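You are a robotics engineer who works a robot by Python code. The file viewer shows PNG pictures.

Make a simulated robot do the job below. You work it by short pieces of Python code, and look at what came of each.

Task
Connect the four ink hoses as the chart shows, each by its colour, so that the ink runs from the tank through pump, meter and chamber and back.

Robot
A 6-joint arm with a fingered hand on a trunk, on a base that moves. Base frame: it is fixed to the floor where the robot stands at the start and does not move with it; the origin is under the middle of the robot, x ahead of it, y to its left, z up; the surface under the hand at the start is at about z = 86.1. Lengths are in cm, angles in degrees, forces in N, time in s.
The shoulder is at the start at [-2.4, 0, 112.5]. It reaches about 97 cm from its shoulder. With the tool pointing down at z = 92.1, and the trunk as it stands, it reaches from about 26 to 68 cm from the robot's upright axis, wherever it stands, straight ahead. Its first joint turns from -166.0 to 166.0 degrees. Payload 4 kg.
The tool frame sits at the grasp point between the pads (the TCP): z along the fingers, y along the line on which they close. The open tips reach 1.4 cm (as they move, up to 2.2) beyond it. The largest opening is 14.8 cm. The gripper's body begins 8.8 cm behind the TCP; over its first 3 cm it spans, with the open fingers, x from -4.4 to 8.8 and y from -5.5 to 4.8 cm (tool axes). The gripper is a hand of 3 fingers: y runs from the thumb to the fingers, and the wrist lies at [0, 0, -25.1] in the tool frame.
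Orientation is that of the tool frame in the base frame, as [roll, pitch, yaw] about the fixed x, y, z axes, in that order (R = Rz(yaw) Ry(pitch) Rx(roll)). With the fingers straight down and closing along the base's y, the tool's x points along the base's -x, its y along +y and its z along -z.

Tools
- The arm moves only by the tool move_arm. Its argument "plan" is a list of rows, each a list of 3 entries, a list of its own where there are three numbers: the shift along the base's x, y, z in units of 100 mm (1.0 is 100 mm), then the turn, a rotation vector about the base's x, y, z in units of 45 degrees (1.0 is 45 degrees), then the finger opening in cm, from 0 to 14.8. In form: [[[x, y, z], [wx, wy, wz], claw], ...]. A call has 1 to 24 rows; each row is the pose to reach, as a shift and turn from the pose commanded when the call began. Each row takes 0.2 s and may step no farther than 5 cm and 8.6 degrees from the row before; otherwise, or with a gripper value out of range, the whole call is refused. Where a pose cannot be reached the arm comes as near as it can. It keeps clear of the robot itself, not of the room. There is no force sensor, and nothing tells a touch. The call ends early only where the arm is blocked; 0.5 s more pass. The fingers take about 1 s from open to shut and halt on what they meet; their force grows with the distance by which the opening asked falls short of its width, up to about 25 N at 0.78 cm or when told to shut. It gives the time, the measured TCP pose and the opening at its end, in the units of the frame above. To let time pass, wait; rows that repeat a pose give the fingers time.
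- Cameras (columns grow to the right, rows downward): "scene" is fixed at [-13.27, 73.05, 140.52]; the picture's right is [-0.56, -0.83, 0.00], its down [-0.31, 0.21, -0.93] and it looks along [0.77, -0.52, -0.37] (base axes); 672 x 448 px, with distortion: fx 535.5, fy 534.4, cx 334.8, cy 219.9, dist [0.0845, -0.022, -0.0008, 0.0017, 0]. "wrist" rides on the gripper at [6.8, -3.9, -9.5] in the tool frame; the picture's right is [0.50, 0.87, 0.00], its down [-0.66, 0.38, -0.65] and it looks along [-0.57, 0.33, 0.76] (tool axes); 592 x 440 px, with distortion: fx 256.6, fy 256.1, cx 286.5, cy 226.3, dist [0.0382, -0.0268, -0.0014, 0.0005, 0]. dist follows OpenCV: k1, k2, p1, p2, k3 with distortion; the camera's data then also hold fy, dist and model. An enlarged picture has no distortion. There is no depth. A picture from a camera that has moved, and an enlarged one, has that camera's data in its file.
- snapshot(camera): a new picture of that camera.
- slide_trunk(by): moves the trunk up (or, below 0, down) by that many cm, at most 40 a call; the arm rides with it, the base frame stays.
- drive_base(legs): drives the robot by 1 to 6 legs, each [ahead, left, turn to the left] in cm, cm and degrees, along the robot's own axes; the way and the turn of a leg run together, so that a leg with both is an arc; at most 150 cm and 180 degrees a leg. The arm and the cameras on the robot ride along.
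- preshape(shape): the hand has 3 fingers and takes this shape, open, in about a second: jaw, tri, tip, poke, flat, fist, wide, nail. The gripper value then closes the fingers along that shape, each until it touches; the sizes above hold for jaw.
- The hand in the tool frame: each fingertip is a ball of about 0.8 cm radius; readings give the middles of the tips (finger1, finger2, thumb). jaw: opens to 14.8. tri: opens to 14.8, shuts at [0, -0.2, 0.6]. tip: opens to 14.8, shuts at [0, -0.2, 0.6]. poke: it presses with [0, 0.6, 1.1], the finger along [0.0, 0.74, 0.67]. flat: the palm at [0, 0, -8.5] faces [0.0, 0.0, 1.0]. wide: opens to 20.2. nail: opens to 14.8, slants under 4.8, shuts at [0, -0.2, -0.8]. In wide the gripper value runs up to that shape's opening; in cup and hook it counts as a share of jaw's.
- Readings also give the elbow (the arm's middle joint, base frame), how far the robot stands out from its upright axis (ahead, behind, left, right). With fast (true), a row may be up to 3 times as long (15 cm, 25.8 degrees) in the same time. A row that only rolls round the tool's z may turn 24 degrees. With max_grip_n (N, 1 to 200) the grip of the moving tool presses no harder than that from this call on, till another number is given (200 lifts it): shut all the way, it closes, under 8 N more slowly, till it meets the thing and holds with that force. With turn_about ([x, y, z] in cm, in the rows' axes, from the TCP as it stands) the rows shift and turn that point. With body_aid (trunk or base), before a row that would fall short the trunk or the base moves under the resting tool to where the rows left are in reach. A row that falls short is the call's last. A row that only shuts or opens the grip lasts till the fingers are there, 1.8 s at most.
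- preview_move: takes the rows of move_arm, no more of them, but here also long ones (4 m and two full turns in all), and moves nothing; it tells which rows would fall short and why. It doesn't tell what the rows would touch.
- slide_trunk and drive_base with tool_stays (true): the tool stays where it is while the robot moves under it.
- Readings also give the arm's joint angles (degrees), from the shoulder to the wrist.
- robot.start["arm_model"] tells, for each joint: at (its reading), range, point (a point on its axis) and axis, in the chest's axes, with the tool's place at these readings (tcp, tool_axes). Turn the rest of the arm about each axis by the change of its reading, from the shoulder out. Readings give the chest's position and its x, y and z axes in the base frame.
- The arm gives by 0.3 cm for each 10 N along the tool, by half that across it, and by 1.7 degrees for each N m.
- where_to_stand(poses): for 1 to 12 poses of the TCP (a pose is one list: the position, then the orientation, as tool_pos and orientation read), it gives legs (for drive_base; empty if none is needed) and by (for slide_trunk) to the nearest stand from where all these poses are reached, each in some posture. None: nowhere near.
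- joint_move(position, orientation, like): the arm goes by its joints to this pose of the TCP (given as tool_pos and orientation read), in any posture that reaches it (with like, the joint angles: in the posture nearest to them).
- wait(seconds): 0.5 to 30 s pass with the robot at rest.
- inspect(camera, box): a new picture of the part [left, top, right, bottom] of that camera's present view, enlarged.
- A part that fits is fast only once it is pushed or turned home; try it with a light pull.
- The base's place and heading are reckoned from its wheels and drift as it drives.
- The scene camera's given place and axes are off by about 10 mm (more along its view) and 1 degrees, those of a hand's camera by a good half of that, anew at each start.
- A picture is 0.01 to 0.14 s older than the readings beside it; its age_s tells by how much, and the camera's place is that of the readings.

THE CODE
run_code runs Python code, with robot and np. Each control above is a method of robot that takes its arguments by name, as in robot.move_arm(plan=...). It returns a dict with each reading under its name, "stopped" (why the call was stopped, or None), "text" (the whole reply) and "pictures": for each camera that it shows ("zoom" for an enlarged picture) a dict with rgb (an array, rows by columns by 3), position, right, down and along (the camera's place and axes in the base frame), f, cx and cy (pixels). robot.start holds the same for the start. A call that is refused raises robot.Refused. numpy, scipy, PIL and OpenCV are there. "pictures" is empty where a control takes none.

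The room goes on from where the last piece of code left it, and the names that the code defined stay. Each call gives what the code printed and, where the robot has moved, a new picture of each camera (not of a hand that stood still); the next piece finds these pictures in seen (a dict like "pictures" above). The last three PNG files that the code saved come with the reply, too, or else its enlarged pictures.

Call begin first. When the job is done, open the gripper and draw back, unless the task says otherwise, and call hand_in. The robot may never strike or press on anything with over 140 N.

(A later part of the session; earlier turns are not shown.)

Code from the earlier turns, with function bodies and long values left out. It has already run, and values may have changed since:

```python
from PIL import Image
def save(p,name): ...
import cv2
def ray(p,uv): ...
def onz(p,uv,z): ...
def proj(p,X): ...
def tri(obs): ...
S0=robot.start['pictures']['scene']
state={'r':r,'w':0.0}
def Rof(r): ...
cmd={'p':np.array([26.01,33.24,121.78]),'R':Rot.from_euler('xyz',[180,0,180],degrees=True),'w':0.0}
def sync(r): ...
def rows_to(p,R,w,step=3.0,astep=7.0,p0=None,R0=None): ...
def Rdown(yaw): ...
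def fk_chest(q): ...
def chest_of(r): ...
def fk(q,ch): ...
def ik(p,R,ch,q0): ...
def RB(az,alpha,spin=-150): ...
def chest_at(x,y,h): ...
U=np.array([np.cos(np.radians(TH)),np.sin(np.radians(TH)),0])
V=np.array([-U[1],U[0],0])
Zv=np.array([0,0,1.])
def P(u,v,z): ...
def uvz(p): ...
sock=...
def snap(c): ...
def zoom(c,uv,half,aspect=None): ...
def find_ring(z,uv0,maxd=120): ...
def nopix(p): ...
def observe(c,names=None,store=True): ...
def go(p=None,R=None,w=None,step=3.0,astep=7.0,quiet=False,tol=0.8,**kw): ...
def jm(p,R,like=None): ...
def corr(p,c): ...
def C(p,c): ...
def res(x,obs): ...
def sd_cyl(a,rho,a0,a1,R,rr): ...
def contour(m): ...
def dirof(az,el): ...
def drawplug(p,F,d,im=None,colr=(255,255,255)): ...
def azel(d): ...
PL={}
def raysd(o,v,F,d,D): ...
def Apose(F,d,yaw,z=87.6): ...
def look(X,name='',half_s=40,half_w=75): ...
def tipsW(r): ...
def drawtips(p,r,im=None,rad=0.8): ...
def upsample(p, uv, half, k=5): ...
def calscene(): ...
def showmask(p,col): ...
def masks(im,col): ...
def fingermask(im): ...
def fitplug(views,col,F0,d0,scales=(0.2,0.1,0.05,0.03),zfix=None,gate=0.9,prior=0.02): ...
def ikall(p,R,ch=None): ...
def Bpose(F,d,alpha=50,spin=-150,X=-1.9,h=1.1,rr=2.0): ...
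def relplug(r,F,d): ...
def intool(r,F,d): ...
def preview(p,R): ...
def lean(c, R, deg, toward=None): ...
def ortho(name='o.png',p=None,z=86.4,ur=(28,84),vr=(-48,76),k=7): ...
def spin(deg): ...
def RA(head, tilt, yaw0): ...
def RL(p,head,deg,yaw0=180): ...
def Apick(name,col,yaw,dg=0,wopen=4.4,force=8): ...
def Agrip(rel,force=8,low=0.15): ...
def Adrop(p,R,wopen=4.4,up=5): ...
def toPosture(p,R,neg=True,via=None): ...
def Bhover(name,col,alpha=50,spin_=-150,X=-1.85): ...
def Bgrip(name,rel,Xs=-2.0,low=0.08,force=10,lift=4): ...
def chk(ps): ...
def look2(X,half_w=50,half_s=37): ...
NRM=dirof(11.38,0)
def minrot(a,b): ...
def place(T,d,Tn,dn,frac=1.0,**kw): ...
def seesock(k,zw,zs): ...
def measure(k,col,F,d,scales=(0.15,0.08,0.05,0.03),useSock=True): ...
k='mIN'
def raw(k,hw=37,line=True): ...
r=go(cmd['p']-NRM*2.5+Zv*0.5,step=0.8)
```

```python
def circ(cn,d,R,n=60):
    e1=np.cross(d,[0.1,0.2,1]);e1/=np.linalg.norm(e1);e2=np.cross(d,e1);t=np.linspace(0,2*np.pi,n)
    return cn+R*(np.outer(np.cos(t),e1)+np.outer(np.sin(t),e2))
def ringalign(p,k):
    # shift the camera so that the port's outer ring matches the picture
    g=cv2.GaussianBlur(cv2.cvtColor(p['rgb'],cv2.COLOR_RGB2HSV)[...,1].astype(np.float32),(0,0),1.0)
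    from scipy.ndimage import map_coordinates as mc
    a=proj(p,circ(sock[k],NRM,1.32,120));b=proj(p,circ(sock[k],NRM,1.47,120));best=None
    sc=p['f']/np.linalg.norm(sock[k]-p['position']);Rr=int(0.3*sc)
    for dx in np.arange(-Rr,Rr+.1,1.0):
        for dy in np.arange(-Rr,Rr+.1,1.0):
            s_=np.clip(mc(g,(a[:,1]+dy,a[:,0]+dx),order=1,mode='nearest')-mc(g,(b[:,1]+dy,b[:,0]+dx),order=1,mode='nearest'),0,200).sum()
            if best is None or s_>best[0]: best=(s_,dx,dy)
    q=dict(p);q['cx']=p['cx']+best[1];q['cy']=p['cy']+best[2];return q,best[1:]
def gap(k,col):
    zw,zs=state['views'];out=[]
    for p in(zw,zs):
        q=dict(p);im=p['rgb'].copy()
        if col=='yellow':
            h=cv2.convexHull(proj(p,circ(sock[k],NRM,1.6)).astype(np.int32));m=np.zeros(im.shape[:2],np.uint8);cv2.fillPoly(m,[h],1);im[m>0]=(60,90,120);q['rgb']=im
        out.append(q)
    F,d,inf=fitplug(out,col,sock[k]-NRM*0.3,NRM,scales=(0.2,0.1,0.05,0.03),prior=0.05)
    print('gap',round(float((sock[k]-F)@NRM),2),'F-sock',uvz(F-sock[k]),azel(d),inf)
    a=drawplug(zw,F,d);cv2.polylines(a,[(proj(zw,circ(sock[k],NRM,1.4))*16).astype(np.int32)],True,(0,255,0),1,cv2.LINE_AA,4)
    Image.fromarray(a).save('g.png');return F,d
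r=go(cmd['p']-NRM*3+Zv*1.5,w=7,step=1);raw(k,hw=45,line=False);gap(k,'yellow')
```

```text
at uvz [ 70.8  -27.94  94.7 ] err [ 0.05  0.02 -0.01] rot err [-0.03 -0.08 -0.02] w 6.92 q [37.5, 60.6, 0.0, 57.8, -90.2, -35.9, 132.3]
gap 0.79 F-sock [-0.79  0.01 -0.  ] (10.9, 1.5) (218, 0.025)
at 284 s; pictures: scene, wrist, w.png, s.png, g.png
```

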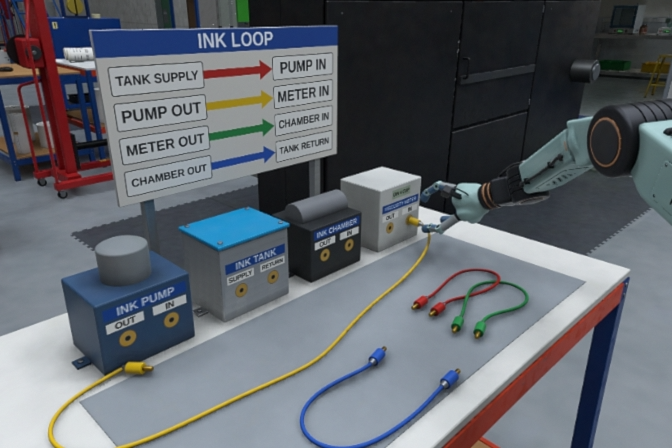

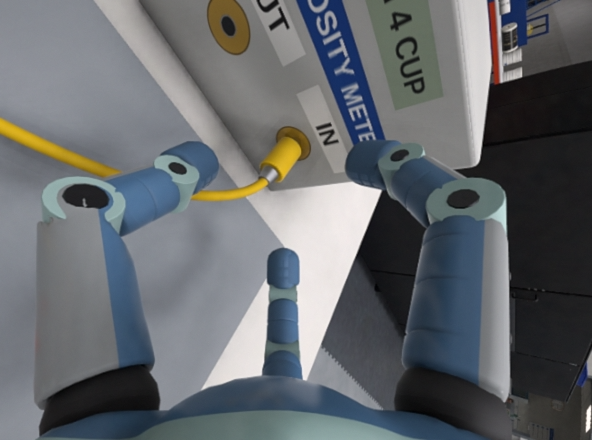

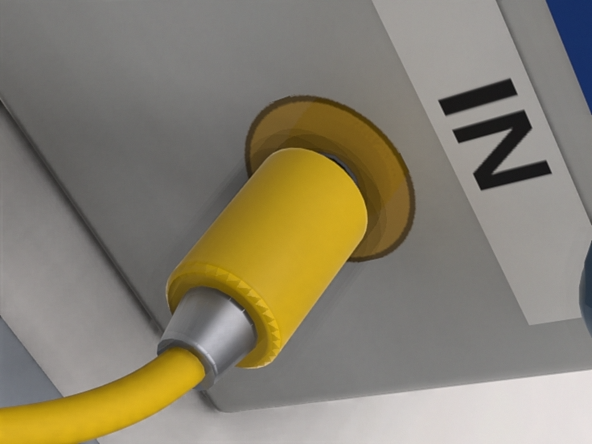

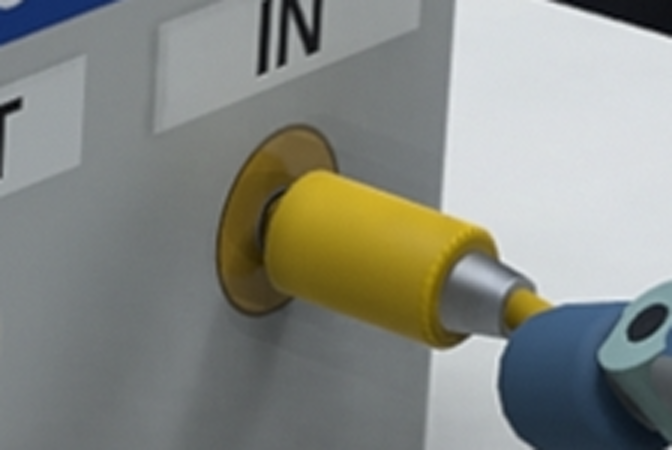

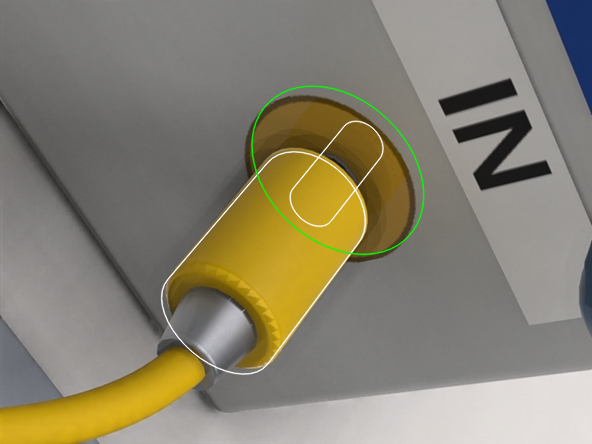

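```python
def Cpose(k,Xtips,alpha=80,spin_=-150):
    R=RB(11.38,alpha,spin_);return sock[k]+NRM*Xtips-0.5*R.apply([0,0,1]),R
def relsock(r,k): return uvz(tipsW(r)-sock[k])
c,R=Cpose(k,-4.15);chk([(c,R)])
r=go(c+Zv*1.5,R,w=4.0,step=1,astep=4);r=go(c,step=0.5);print(relsock(r,k))
r=go(w=2.2,quiet=True);r=go();print(relsock(r,k));raw(k,hw=60,line=False)
```

```text
[ 73.15 -27.78  91.49] [ 36.57  72.49   0.    53.63 -54.19 -48.1  100.89] 0.0
at uvz [ 73.08 -27.78  92.97] err [-0.07  0.01 -0.02] rot err [0.02 0.14 0.19] w 4.07 q [36.7, 70.4, 0.0, 55.2, -55.0, -47.9, 101.7]
at uvz [ 73.14 -27.81  91.48] err [-0.01 -0.02 -0.01] rot err [0.03 0.19 0.28] w 4.07 q [36.6, 72.4, 0.0, 53.6, -54.7, -48.1, 101.2]
[[-3.67  0.06  2.7 ]
 [-4.37 -2.38 -1.3 ]
 [-4.35  2.21 -1.37]]
at uvz [ 73.14 -27.82  91.52] err [-0.02 -0.03  0.03] rot err [0.02 0.14 0.19] w 2.26 q [36.6, 72.4, 0.0, 53.6, -54.7, -48.1, 101.2]
[[-3.78 -0.04  1.87]
 [-4.23 -1.73 -0.85]
 [-4.23  1.56 -1.02]]
at 288 s; pictures: scene, wrist, w.png, s.png
```

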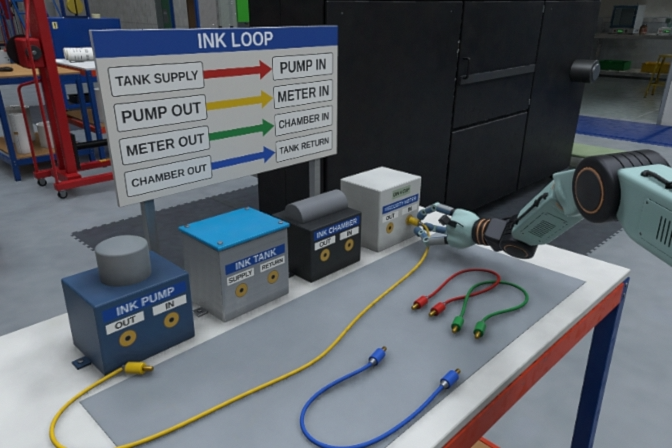

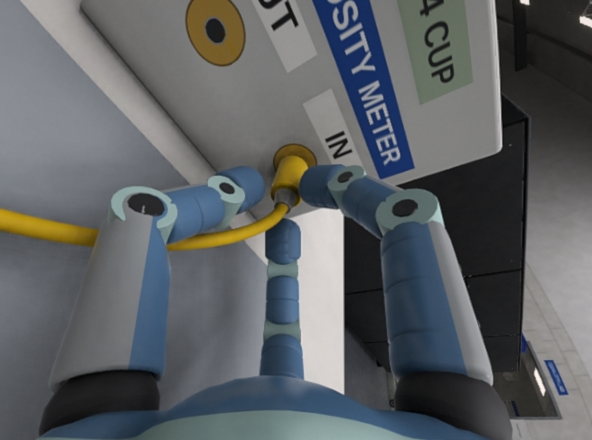

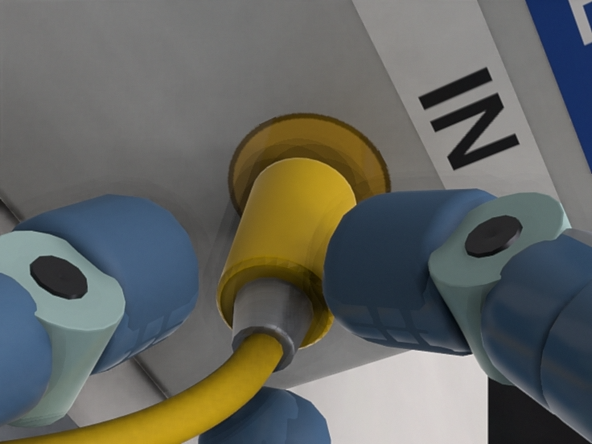

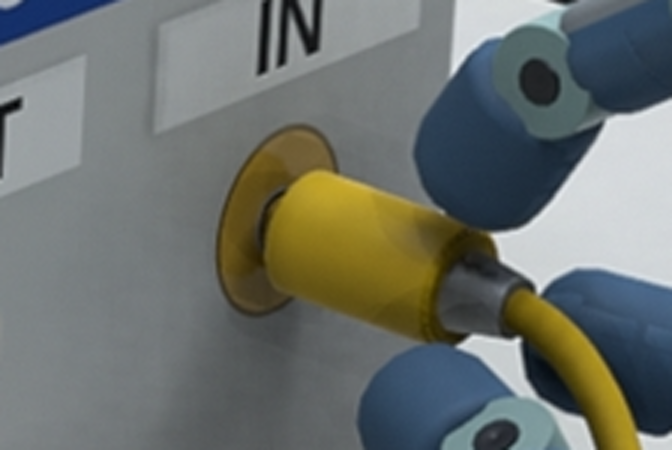

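```python
def scenegap(k,col):
    # 1-D fit of the body along the port's axis in the scene view
    zs=C(zoom('scene',proj(C(S0,'scene'),sock[k]-NRM*1.5)[0],37),'scene')
    im=cv2.GaussianBlur(zs['rgb'],(0,0),0.8).astype(np.float32)
    from scipy.ndimage import map_coordinates as mc
    view=sock[k]-zs['position'];view/=np.linalg.norm(view);e=view-NRM*(view@NRM);e/=np.linalg.norm(e);f=np.cross(NRM,e)
    t=np.radians(np.linspace(-60,60,41));arc=-np.outer(np.cos(t),e)+np.outer(np.sin(t),f)
    gs=np.arange(-0.2,1.3,0.02);sc=[]
    for g in gs:
        a=proj(zs,sock[k]-NRM*(g-0.06)+0.82*arc);b=proj(zs,sock[k]-NRM*(g+0.12)+0.82*arc)
        sc.append(np.median(np.sqrt(sum((mc(im[...,i],(a[:,1],a[:,0]),order=1)-mc(im[...,i],(b[:,1],b[:,0]),order=1))**2 for i in range(3)))))
    return round(gs[int(np.argmax(sc))],2),round(float(max(sc)),0)
print(scenegap(k,'yellow'))
r=go(cmd['p']-NRM*0.35,step=0.5)
r=go(w=0,max_grip_n=12);r=robot.wait(seconds=0.5);print(r['width'],relsock(r,k))
for i in range(4):
    r=go(cmd['p']+NRM*0.3,step=0.15,tol=1.5);print(relsock(r,k)[:,0],scenegap(k,'yellow'))
raw(k,hw=60,line=False)
```

```text
(np.float64(0.44), 100.0)
at uvz [ 72.84 -27.68  91.48] err [ 0.03  0.11 -0.01] rot err [-0.18  0.2   0.19] w 2.27 q [36.8, 71.9, 0.0, 54.9, -54.3, -48.7, 100.5]
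at uvz [ 72.75 -27.6   91.53] err [-0.05  0.19  0.04] rot err [0.05 0.24 0.36] w 0.01 q [36.8, 71.8, 0.0, 55.2, -54.2, -48.8, 100.3]
0.03 [[-4.12  0.04  1.19]
 [-4.47 -1.02 -0.36]
 [-4.53  0.69 -0.11]]
at uvz [ 72.89 -27.72  91.45] err [-0.21  0.07 -0.04] rot err [0.03 0.19 0.28] w 0.03 q [36.8, 72.1, 0.0, 54.5, -54.4, -48.5, 100.7]
[-4.14 -4.4  -4.43] (np.float64(0.46), 101.0)
at uvz [ 72.94 -27.74  91.47] err [-0.46  0.05 -0.02] rot err [ 0.03  0.19 -0.02] w 0.06 q [36.7, 72.1, 0.0, 54.3, -54.5, -48.3, 100.9]
[-4.09 -4.36 -4.32] (np.float64(0.46), 99.0)
at uvz [ 73.06 -27.95  91.48] err [-0.64 -0.17 -0.01] rot err [0.05 0.24 0.06] w 0.11 q [36.7, 72.4, 0.0, 53.7, -54.7, -47.9, 101.3]
[-3.99 -4.23 -4.21] (np.float64(0.44), 101.0)
at uvz [ 73.3  -27.9   91.52] err [-0.7  -0.12  0.03] rot err [ 0.13  0.17 -0.02] w 0.12 q [36.5, 72.9, 0.0, 52.6, -54.9, -47.5, 101.8]
[-3.74 -3.98 -3.96] (np.float64(0.16), 44.0)
at 293 s; pictures: scene, wrist, w.png, s.png
```

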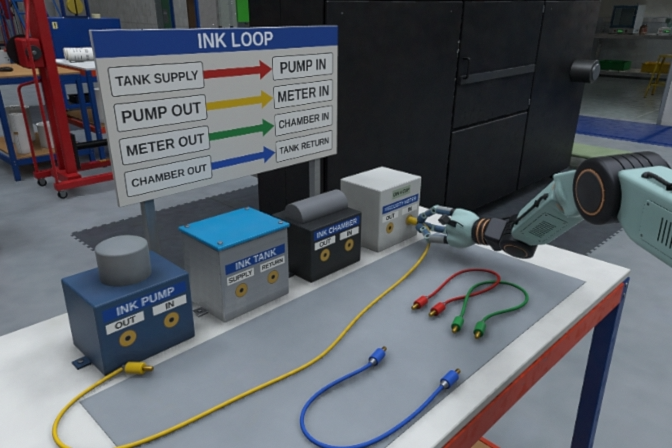

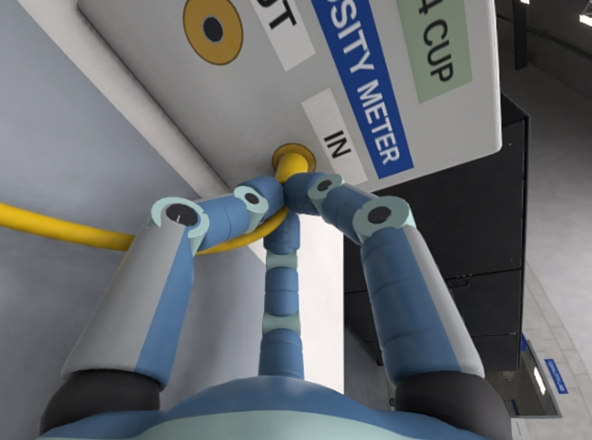

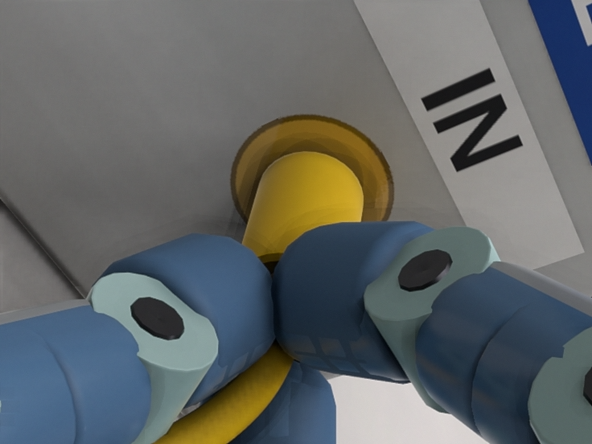

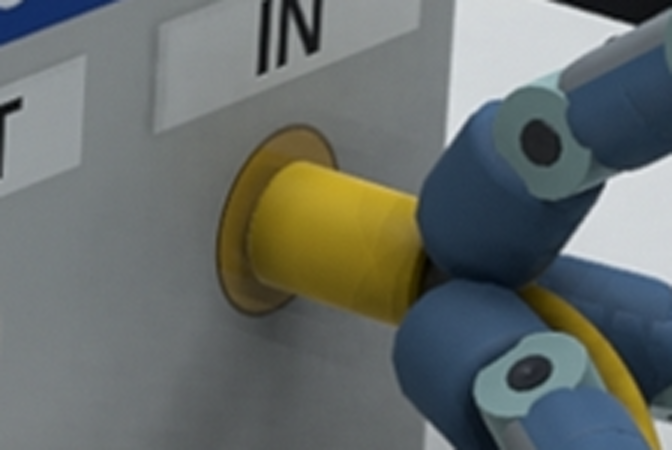

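```python
for i in range(3):
    r=go(cmd['p']+NRM*0.2,step=0.1,tol=1.8);print(relsock(r,k)[:,0],scenegap(k,'yellow'))
raw(k,hw=60,line=False)
```

```text
at uvz [ 73.35 -27.92  91.55] err [-0.85 -0.14  0.06] rot err [ 0.13  0.17 -0.02] w 0.12 q [36.5, 73.0, 0.0, 52.2, -55.1, -47.4, 102.0]
[-3.7  -3.94 -3.91] (np.float64(0.16), 41.0)
at uvz [ 73.38 -27.87  91.62] err [-1.02 -0.1   0.13] rot err [ 0.13  0.17 -0.02] w 0.17 q [36.5, 73.1, 0.0, 52.0, -55.2, -47.3, 102.2]
[-3.68 -3.91 -3.88] (np.float64(0.16), 36.0)
at uvz [ 73.42 -27.9   91.65] err [-1.18 -0.13  0.16] rot err [ 0.13  0.17 -0.02] w 0.21 q [36.5, 73.3, 0.0, 51.6, -55.4, -47.1, 102.5]
[-3.63 -3.86 -3.84] (np.float64(0.14), 37.0)
at 295 s; pictures: scene, wrist, w.png, s.png
```

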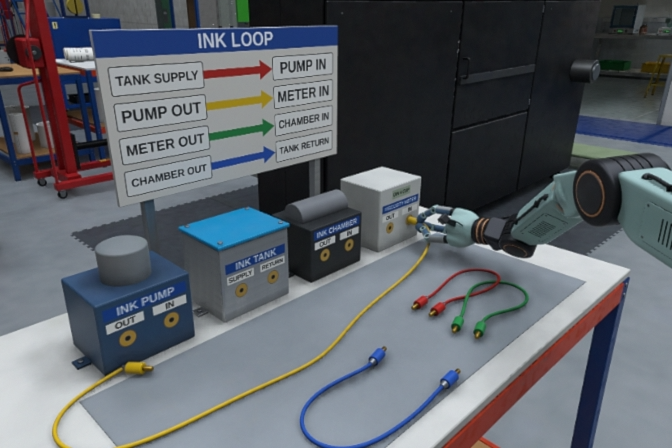

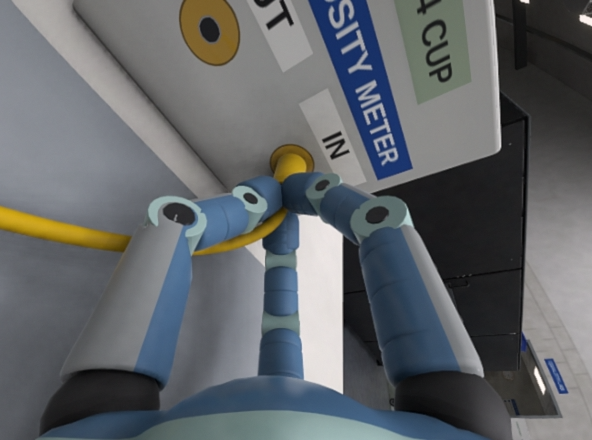

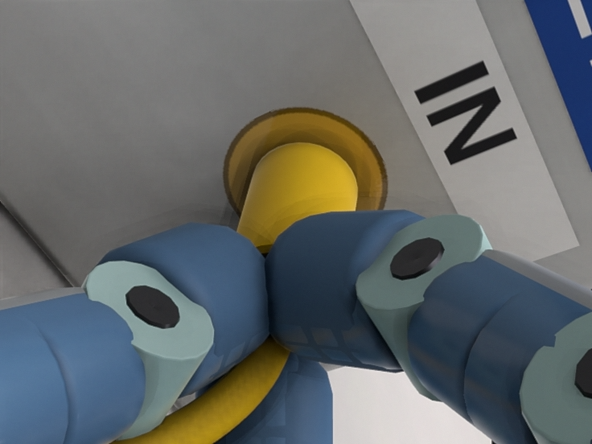

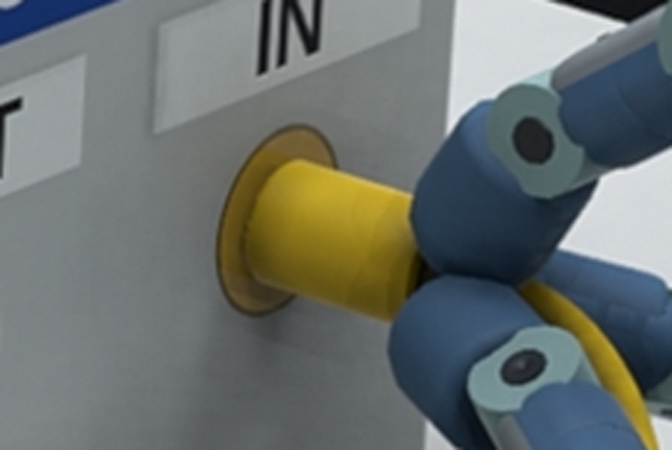

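```python
r=go(cmd['p']-NRM*1.25,step=0.4,tol=1.8)
r=go(w=3.0);r=go(quiet=True);print(scenegap(k,'yellow'))
c,R=Cpose(k,-2.1);r=go(c,R,step=0.5)
r=go(w=0,max_grip_n=8);r=robot.wait(seconds=0.5);print(r['width'],relsock(r,k))
for i in range(2):
    r=go(cmd['p']-NRM*0.13,step=0.1);print(relsock(r,k)[:,0])
r=go(cmd['p']+NRM*0.26,step=0.1)
r=go(w=3.6,quiet=True);r=go(quiet=True)
r=go(cmd['p']-NRM*3+Zv*0.5,step=0.8);print(scenegap(k,'yellow'))
raw(k,hw=60,line=False)
```

```text
at uvz [ 73.28 -27.9   91.62] err [-0.07 -0.11  0.13] rot err [ 0.11  0.12 -0.11] w 0.07 q [36.5, 72.4, 0.0, 53.7, -54.3, -47.9, 101.0]
at uvz [ 73.42 -27.77  91.49] err [0.07 0.01 0.  ] rot err [ 0.11  0.12 -0.11] w 2.96 q [36.4, 72.6, 0.0, 53.2, -54.4, -47.7, 101.3]
(np.float64(0.1), 32.0)
at uvz [ 75.17 -27.66  91.45] err [-0.03  0.11 -0.04] rot err [ 0.13  0.17 -0.02] w 2.97 q [35.6, 75.5, 0.0, 46.5, -56.6, -45.0, 105.1]
at uvz [ 75.17 -27.66  91.49] err [-0.03  0.11  0.  ] rot err [ 0.11  0.12 -0.01] w 1.07 q [35.6, 75.4, 0.0, 46.5, -56.6, -45.0, 105.1]
1.07 [[-1.77  0.16  1.38]
 [-2.17 -1.31 -0.83]
 [-2.14  1.13 -0.55]]
at uvz [ 75.15 -27.65  91.5 ] err [0.07 0.13 0.01] rot err [ 0.08  0.02 -0.08] w 1.07 q [35.6, 75.3, 0.0, 46.9, -56.4, -45.1, 104.8]
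[-1.84 -2.2  -2.18]
at uvz [ 75.12 -27.65  91.5 ] err [0.18 0.12 0.01] rot err [ 0.08  0.02 -0.08] w 1.06 q [35.6, 75.2, 0.0, 47.0, -56.4, -45.2, 104.8]
[-1.86 -2.22 -2.2 ]
at uvz [ 75.17 -27.65  91.5 ] err [-0.04  0.12  0.01] rot err [0.03 0.19 0.08] w 1.06 q [35.5, 75.3, 0.0, 46.7, -56.4, -45.0, 104.9]
at uvz [ 72.23 -27.66  91.96] err [ 0.03  0.13 -0.03] rot err [0.03 0.19 0.08] w 3.71 q [37.0, 70.2, 0.0, 57.9, -53.3, -49.5, 99.1]
(np.float64(0.1), 33.0)
at 305 s; pictures: scene, wrist, w.png, s.png
```

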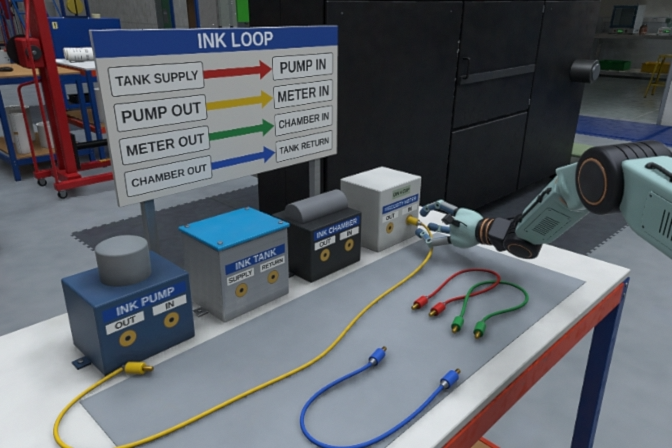

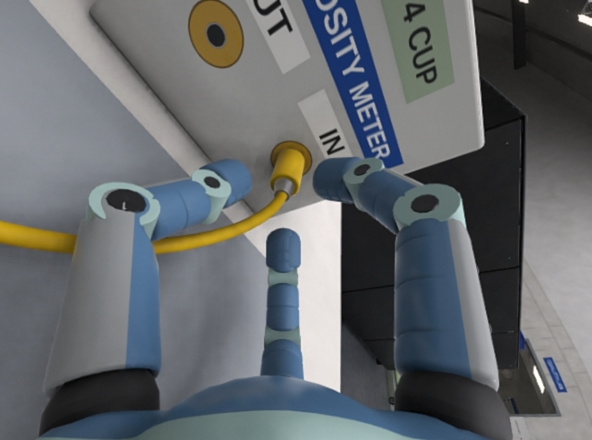

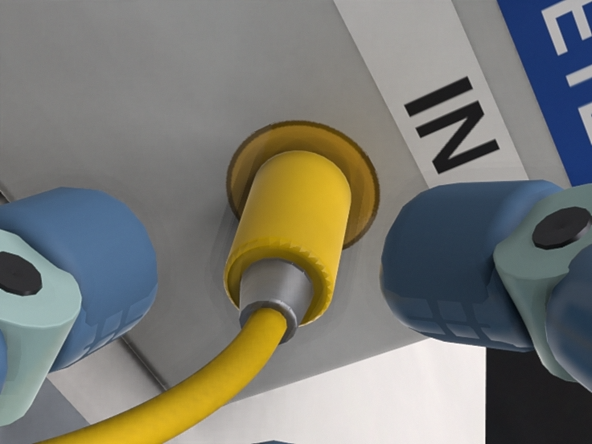

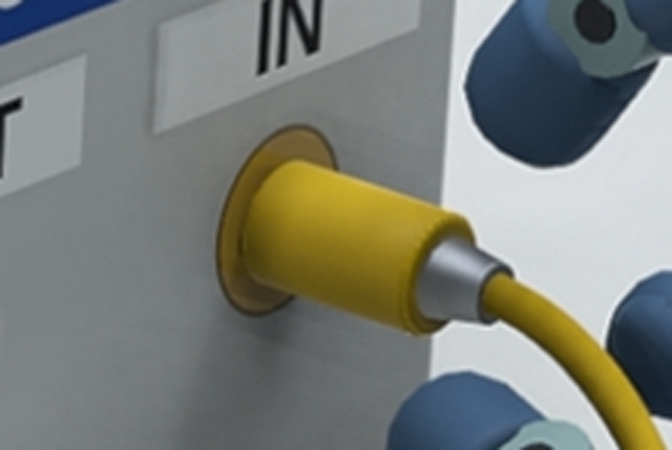

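```python
go(cmd['p']-NRM*3+Zv*10,step=1.5)
go(P(62,0,108),RB(11,68))
go(P(62,38,106),RB(11,68))
ortho()
S=C(snap('scene'),'scene');g=onz(S,[(141,369),(127,369)],86.98);print(uvz(g))
zs=C(zoom('scene',(135,369),37),'scene');d=g[0]-g[1];d/=np.linalg.norm(d)
F,d,inf=fitplug([zs],'yellow',g[0],d,zfix=86.98,scales=(0.6,0.3,0.15,0.06,0.03));print(uvz(F),azel(d),inf)
Image.fromarray(drawplug(zs,F,d)).save('s.png');PL['y1']=(F,d)
```

```text
at uvz [ 69.3  -27.66 102.02] err [0.09 0.15 0.03] rot err [0.03 0.19 0.08] w 3.69 q [39.5, 55.3, 0.0, 72.0, -56.3, -50.6, 101.4]
at uvz [ 61.87   0.14 107.98] err [-0.13  0.14 -0.02] rot err [-0.07 -0.27  0.02] w 3.69 q [16.1, 20.9, 0.0, 117.5, -27.1, -36.8, 78.1]
at uvz [ 62.07  38.23 106.04] err [0.07 0.23 0.04] rot err [-0.07 -0.27  0.02] w 3.69 q [-32.4, 30.1, 0.0, 105.9, 51.0, -41.7, 26.0]
[[74.36 45.58 86.98]
 [75.92 47.11 86.98]]
[74.18 45.2  86.98] (-127.3, 0.1) (127, 0.027)
at 312 s; pictures: scene, wrist, o.png, s.png
```

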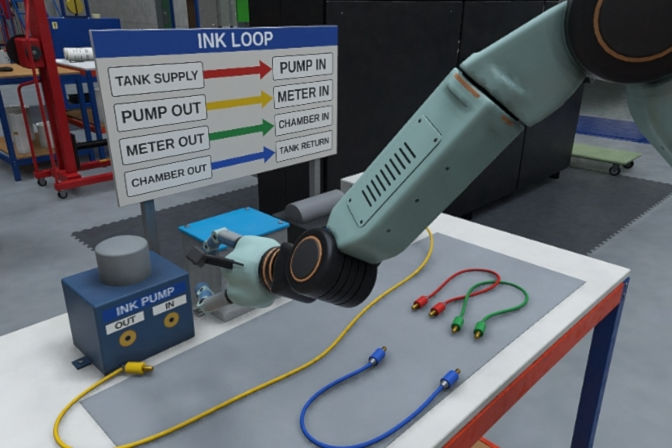

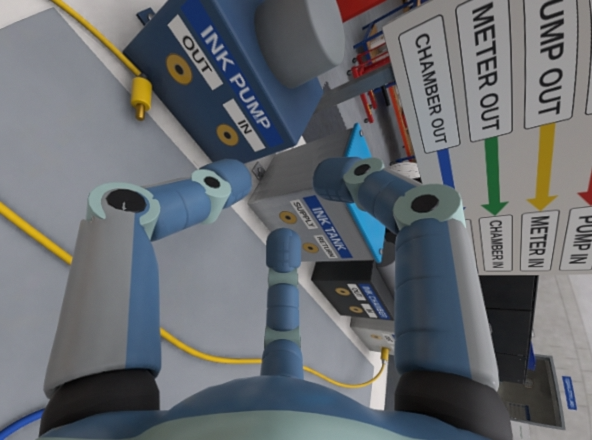

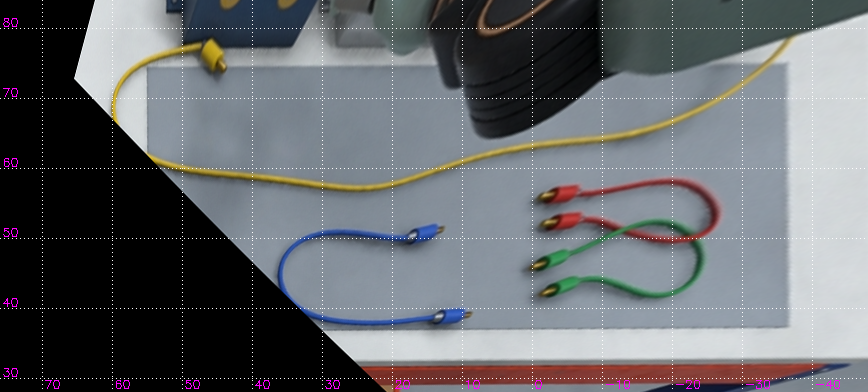

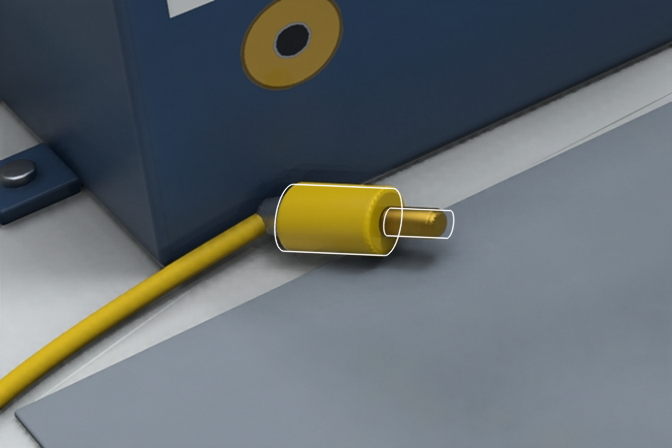

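```python
F,d=PL['y1']
c,R=Bpose(F,-d,alpha=46,X=-1.15,h=1.05,rr=1.7)
ps=[(P(64,38,100),RB(35,62)),(c+Zv*6-U*2,RB(52,52)),(c+Zv*2,R),(c,R),(c+d*8,R),(P(68,30,88.5),RB(65,46)),(P(68,16,88.5),RB(85,46))]
chk(ps)
for p,R_ in ps[:2]: go(p,R_,w=2.2,step=1.5,astep=4)
r=go(c+Zv*2.2,R,step=1,astep=3)
zw,zs=look(F)
F_,d_,inf=fitplug([zw],'yellow',F,d,zfix=86.98,scales=(0.3,0.15,0.06,0.03));print(uvz(F_),azel(d_),inf)
Image.fromarray(drawplug(zw,F_,d_)).save('w.png');print(relplug(r,F_,d_),uvz(tipsW(r)))
```

```text
[ 64.  38. 100.] [-20.    34.     0.   104.59  -5.72 -27.66  60.72] 0.0
[71.47 44.57 94.14] [-18.24  51.54   0.    70.84 -94.4  -16.55 137.96] 0.0
[73.47 44.57 90.14] [ -18.04   59.46    0.     57.5  -129.09  -19.91  171.94] 0.0
[73.47 44.57 88.14] [ -17.97   61.52    0.     56.77 -126.06  -19.15  168.69] 0.0
[67.5  39.24 88.15] [-14.85  50.71   0.    80.81 -86.65 -17.8  125.45] 0.0
[68.  30.  88.5] [  -3.27   51.96    0.     76.6  -105.87  -35.14  128.28] 0.0
[68.  16.  88.5] [  11.21   63.27    0.     51.78 -126.25  -65.63  127.5 ] 0.0
at uvz [ 63.95  38.15 100.05] err [-0.05  0.15  0.05] rot err [-0.2  -0.05 -0.21] w 2.18 q [-20.2, 34.0, 0.0, 104.7, -4.8, -27.8, 59.9]
at uvz [71.49 44.65 94.27] err [0.02 0.08 0.13] rot err [-0.03  0.02  0.25] w 2.18 q [-18.3, 51.5, 0.0, 70.9, -94.5, -16.5, 137.8]
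at uvz [73.44 44.53 90.27] err [-0.03 -0.04 -0.07] rot err [-0.02  0.06 -0.09] w 2.18 q [-18.2, 59.1, 0.0, 57.9, -129.5, -19.8, 172.4]
[74.07 45.34 86.98] (-133.0, -0.0) (141, 0.024)
[[-0.69  0.12  4.22]
 [ 1.    1.83  2.15]
 [ 1.36 -1.3   2.16]] [[74.7  45.65 91.2 ]
 [74.34 43.27 89.13]
 [72.21 45.6  89.14]]
at 318 s; pictures: scene, wrist, s.png, w.png
```

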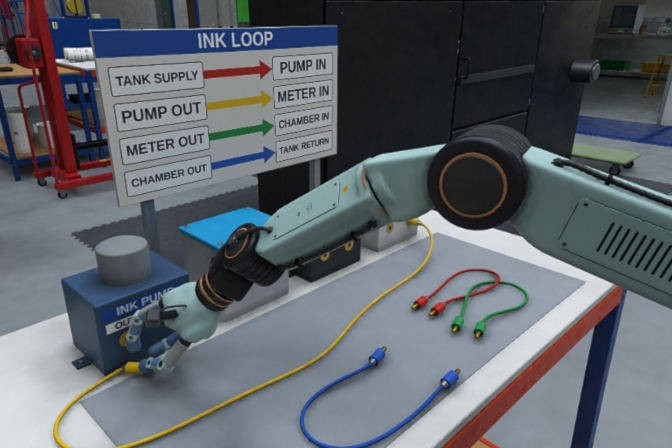

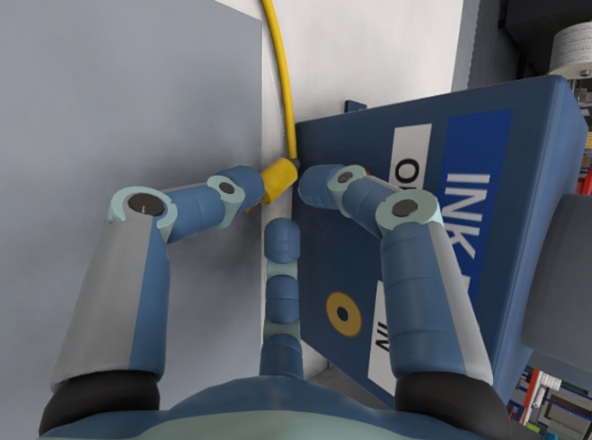

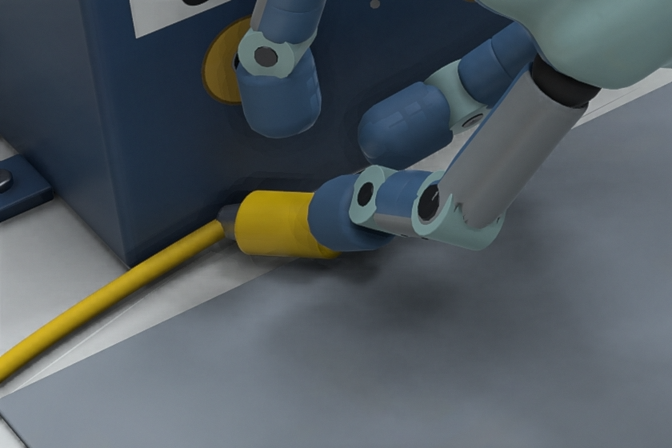

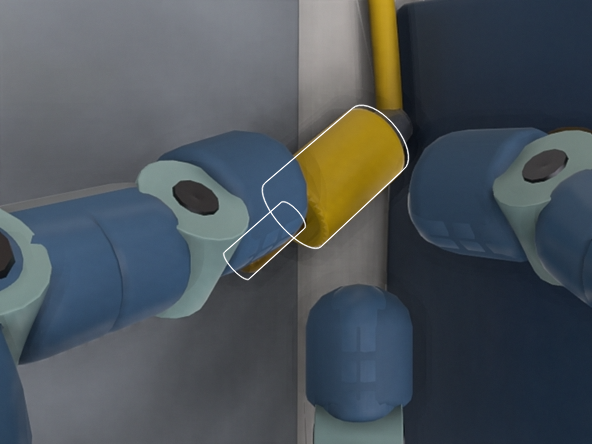

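```python
rel=relplug(r,F_,d_);l=np.cross(Zv,d_);side=rel[1:].mean(0)
p=cmd['p']-l*side[1]+Zv*(0.1-side[2])
r=go(p+Zv*0.8,step=0.7,quiet=True);r=go(p,step=0.4);print(relplug(r,F_,d_))
r=go(w=0,max_grip_n=8);r=robot.wait(seconds=0.5);print(r['width'],relplug(r,F_,d_))
zw,zs=look(F,'1')
r=go(cmd['p']+d_*4+Zv*0.3,step=0.5);print(r['width'],r['fingertips'])
zw,zs=look(F+d_*4,'2')
```

```text
at uvz [73.31 44.71 88.24] err [-0.   -0.07 -0.05] rot err [-0.02  0.06  0.01] w 2.18 q [-18.3, 61.1, 0.0, 57.4, -126.1, -18.8, 168.9]
[[-0.7  -0.11  2.19]
 [ 0.99  1.61  0.12]
 [ 1.35 -1.53  0.13]]
at uvz [73.41 44.82 88.38] err [0.1  0.03 0.09] rot err [-0.05 -0.09 -0.01] w 0.78 q [-18.3, 61.1, 0.0, 57.4, -126.0, -18.7, 168.8]
0.84 [[ 0.17 -0.26  1.79]
 [ 0.92  0.86  1.  ]
 [ 1.1  -0.73  0.96]]
at uvz [70.09 42.39 88.59] err [ 0.01 -0.05  0.  ] rot err [-0.04 -0.02 -0.05] w 0.01 q [-17.1, 54.6, 0.0, 71.2, -104.3, -16.5, 145.4]
0.01 [[0.57, 0.31, 0.61], [-0.51, 0.26, 0.57], [-0.04, -0.68, 0.64]]
at 323 s; pictures: scene, wrist, 1s.png, 2w.png, 2s.png
```

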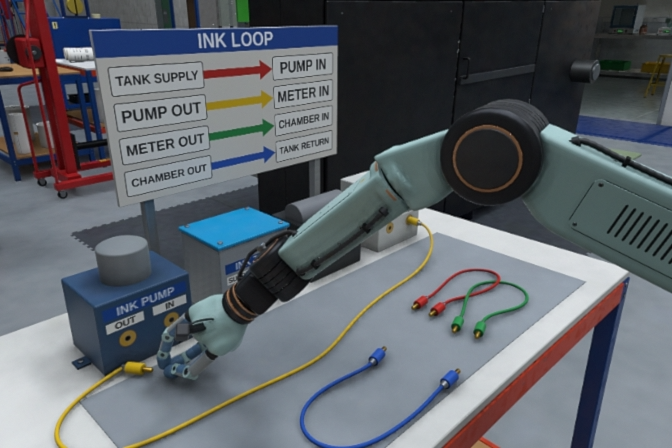

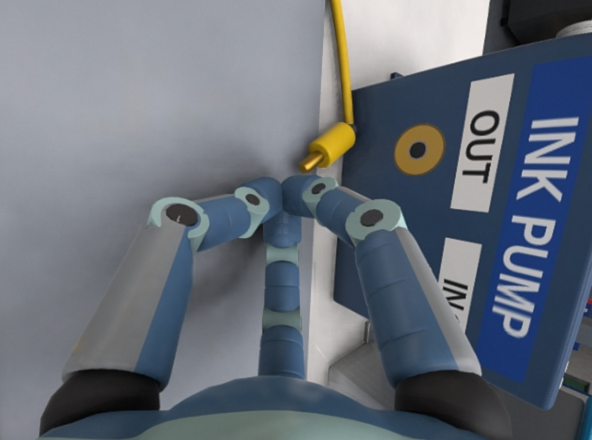

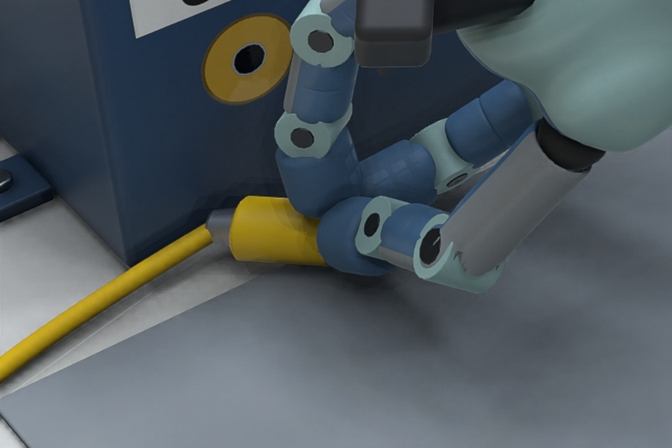

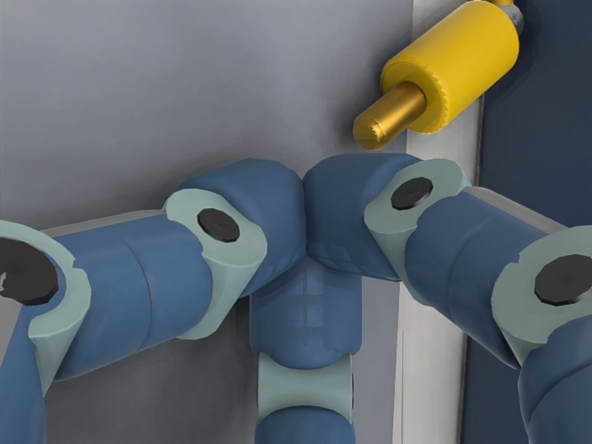

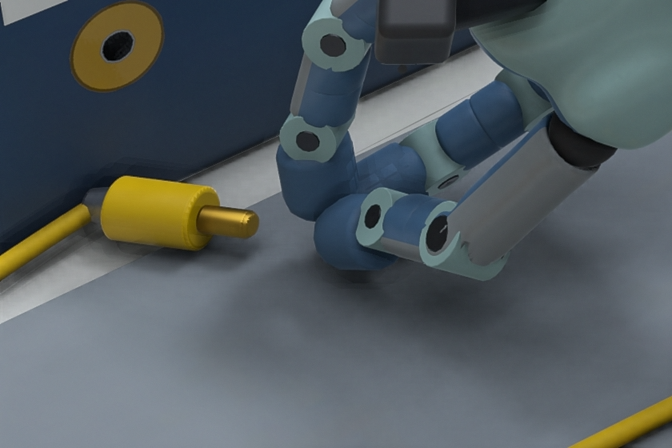

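```python
r=go(cmd['p']+Zv*3,w=3.0,step=1);r=go(quiet=True)
zw,zs=look(F-d*1.5,half_w=45,half_s=37)
F_,d_,inf=fitplug([zw,zs],'yellow',F_,d_,scales=(0.3,0.15,0.06,0.03));print(uvz(F_),azel(d_),inf)
F_,d_,inf=fitplug([zw,zs],'yellow',F_,d_,zfix=86.98,scales=(0.3,0.15,0.06,0.03));print(uvz(F_),azel(d_),inf)
PL['y1']=(F_,d_)
```

```text
at uvz [70.1  42.38 91.62] err [ 0.02 -0.05  0.03] rot err [-0.04 -0.02 -0.05] w 2.9 q [-17.2, 51.5, 0.0, 72.0, -111.6, -17.1, 153.1]
[74.01 45.36 86.99] (-136.4, 1.9) (271, 0.028)
[74.   45.34 86.98] (-135.7, 0.2) (276, 0.031)
at 325 s; pictures: scene, wrist, w.png, s.png
```

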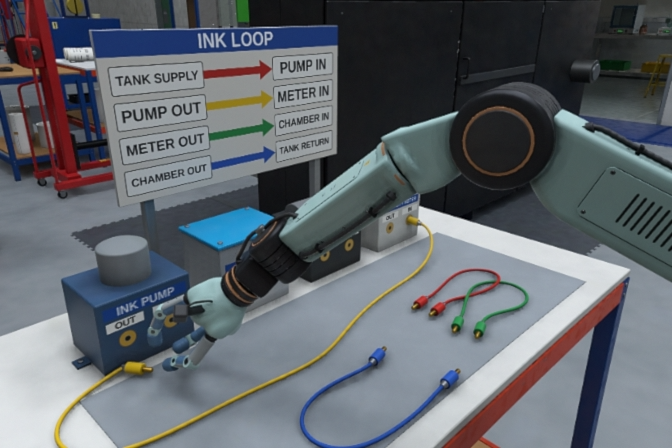

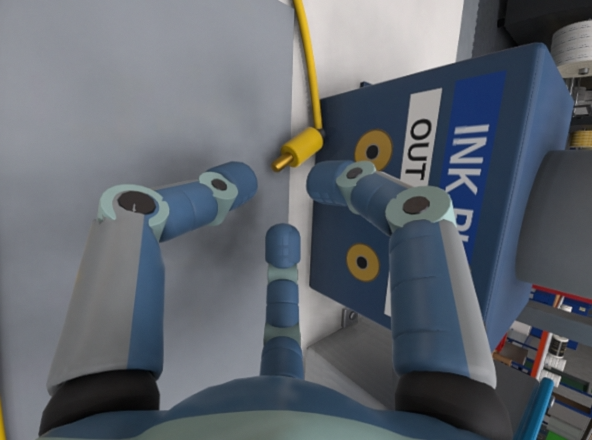

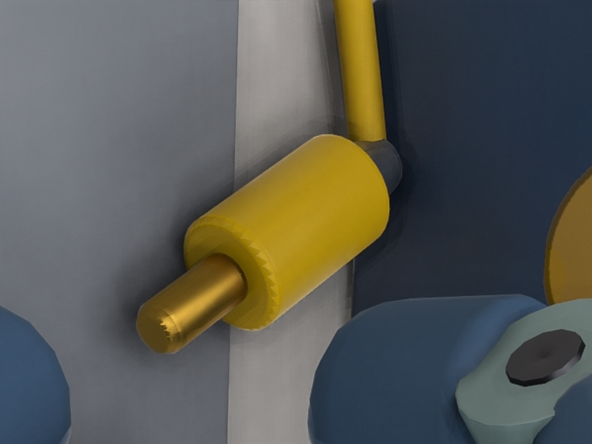

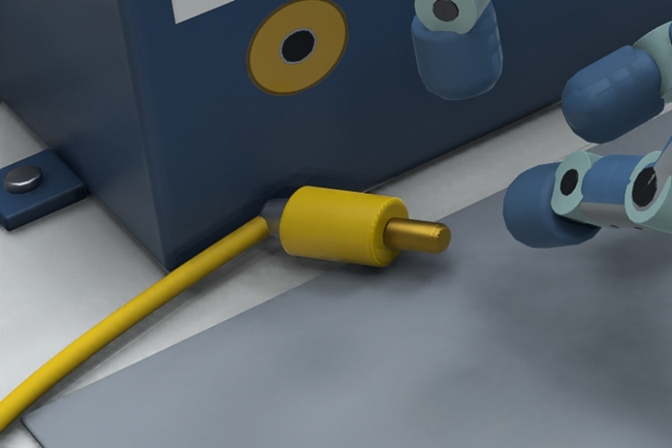

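```python
F,d=PL['y1']
c,R=Bpose(F,-d,alpha=52,X=0.45,h=1.05,rr=2.1)
chk([(c+Zv*2,R),(c,R),(c+d*5,R)])
r=go(c+Zv*2.0+d*0.8,R,step=1,astep=3);print(relplug(r,F,d),uvz(tipsW(r)))
r=go(c+Zv*0.15+d*0.8,step=0.6);print(relplug(r,F,d),uvz(tipsW(r)))
zw,zs=look(F-d*0.5,half_w=60)
```

```text
[74.55 45.71 90.32] [-20.4   59.4    0.    61.29 -98.21  -8.87 147.95] 0.0
[74.55 45.71 88.32] [-20.32  61.56   0.    60.39 -90.22  -8.85 139.82] 0.0
[70.37 42.96 88.34] [-19.25  54.41   0.    76.57 -47.99 -13.18  96.25] 0.0
at uvz [73.81 45.3  90.34] err [-0.07  0.03  0.02] rot err [ 0.    0.16 -0.01] w 2.92 q [-20.3, 58.0, 0.0, 64.4, -88.2, -9.0, 137.7]
[[-1.7  -0.13  4.77]
 [ 0.38  1.86  1.98]
 [ 0.48 -2.1   2.02]] [[75.35 46.38 91.75]
 [74.7  43.58 88.96]
 [72.45 46.84 89.  ]]
at uvz [73.78 45.38 88.52] err [-0.1   0.11  0.05] rot err [ 0.07 -0.    0.15] w 2.92 q [-20.2, 60.1, 0.0, 63.4, -81.4, -9.2, 130.8]
[[-1.72 -0.21  2.96]
 [ 0.35  1.79  0.16]
 [ 0.46 -2.18  0.19]] [[75.32 46.46 89.94]
 [74.68 43.66 87.14]
 [72.42 46.91 87.17]]
at 327 s; pictures: scene, wrist, w.png, s.png
```

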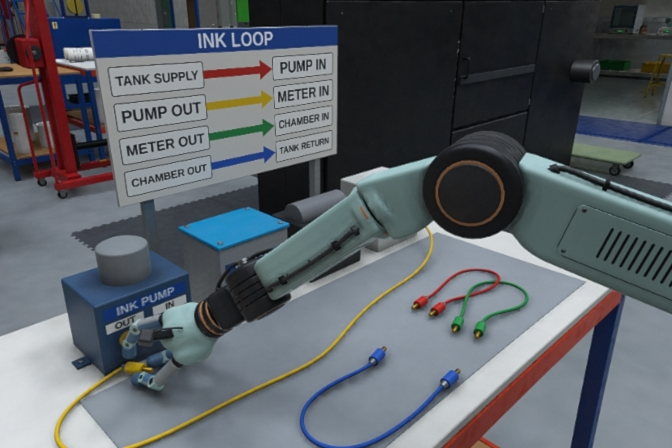

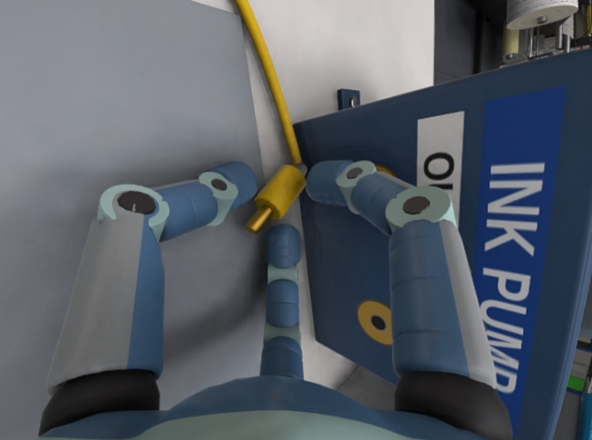

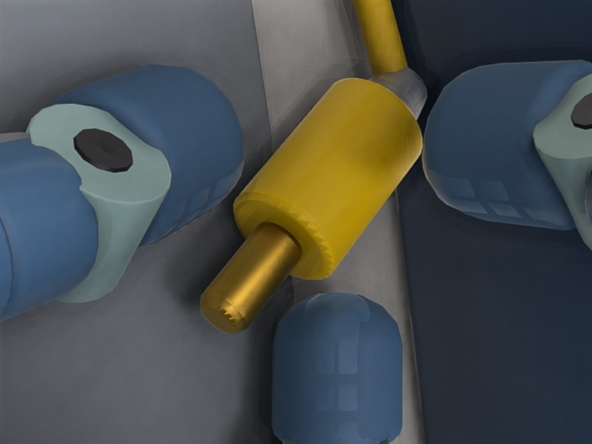

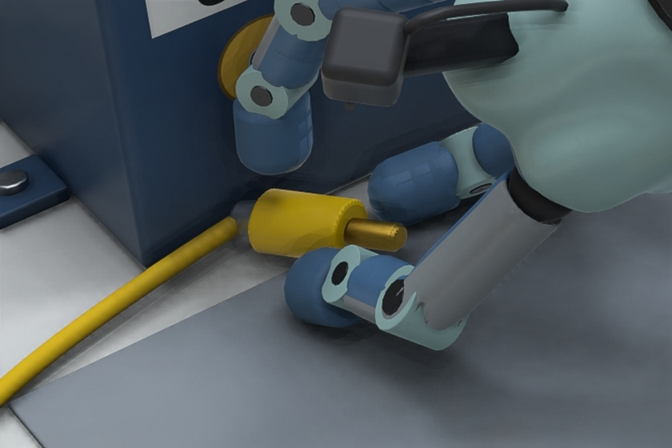

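```python
l=np.cross(Zv,d)
r=go(cmd['p']-d*0.95+l*0.15-Zv*0.1,step=0.35);print(relplug(r,F,d),uvz(tipsW(r)))
r=go(cmd['p']-Zv*0.1,w=0,max_grip_n=8);r=robot.wait(seconds=0.8);print(r['width'],relplug(r,F,d))
zw,zs=look(F,'1')
r=go(cmd['p']+d*5+Zv*0.5,step=0.4);print(r['width'],r['fingertips'])
zw,zs=look(F+d*4,'2')
```

```text
at uvz [74.75 45.76 88.5 ] err [-0.    0.09  0.13] rot err [0.12 0.21 0.26] w 2.93 q [-20.2, 61.7, 0.0, 59.8, -93.4, -9.1, 143.0]
[[-2.74  0.    2.93]
 [-0.67  2.    0.14]
 [-0.56 -1.97  0.18]] [[76.29 46.85 89.91]
 [75.65 44.04 87.12]
 [73.38 47.29 87.16]]
at uvz [74.66 45.6  88.31] err [-0.1  -0.06  0.04] rot err [0.12 0.21 0.16] w 1.67 q [-20.2, 61.8, 0.0, 59.8, -92.9, -9.1, 142.5]
1.37 [[-1.85  0.19  1.43]
 [-0.84  1.71  0.14]
 [-0.62 -1.47  0.16]]
at uvz [70.39 42.92 88.74] err [-0.19 -0.   -0.05] rot err [-0.01  0.09  0.12] w 0.01 q [-19.2, 54.0, 0.0, 76.4, -50.6, -12.9, 98.9]
0.01 [[0.38, 0.28, 0.56], [-0.93, 0.53, 0.72], [-0.08, -0.97, 0.69]]
at 333 s; pictures: scene, wrist, 1s.png, 2w.png, 2s.png
```

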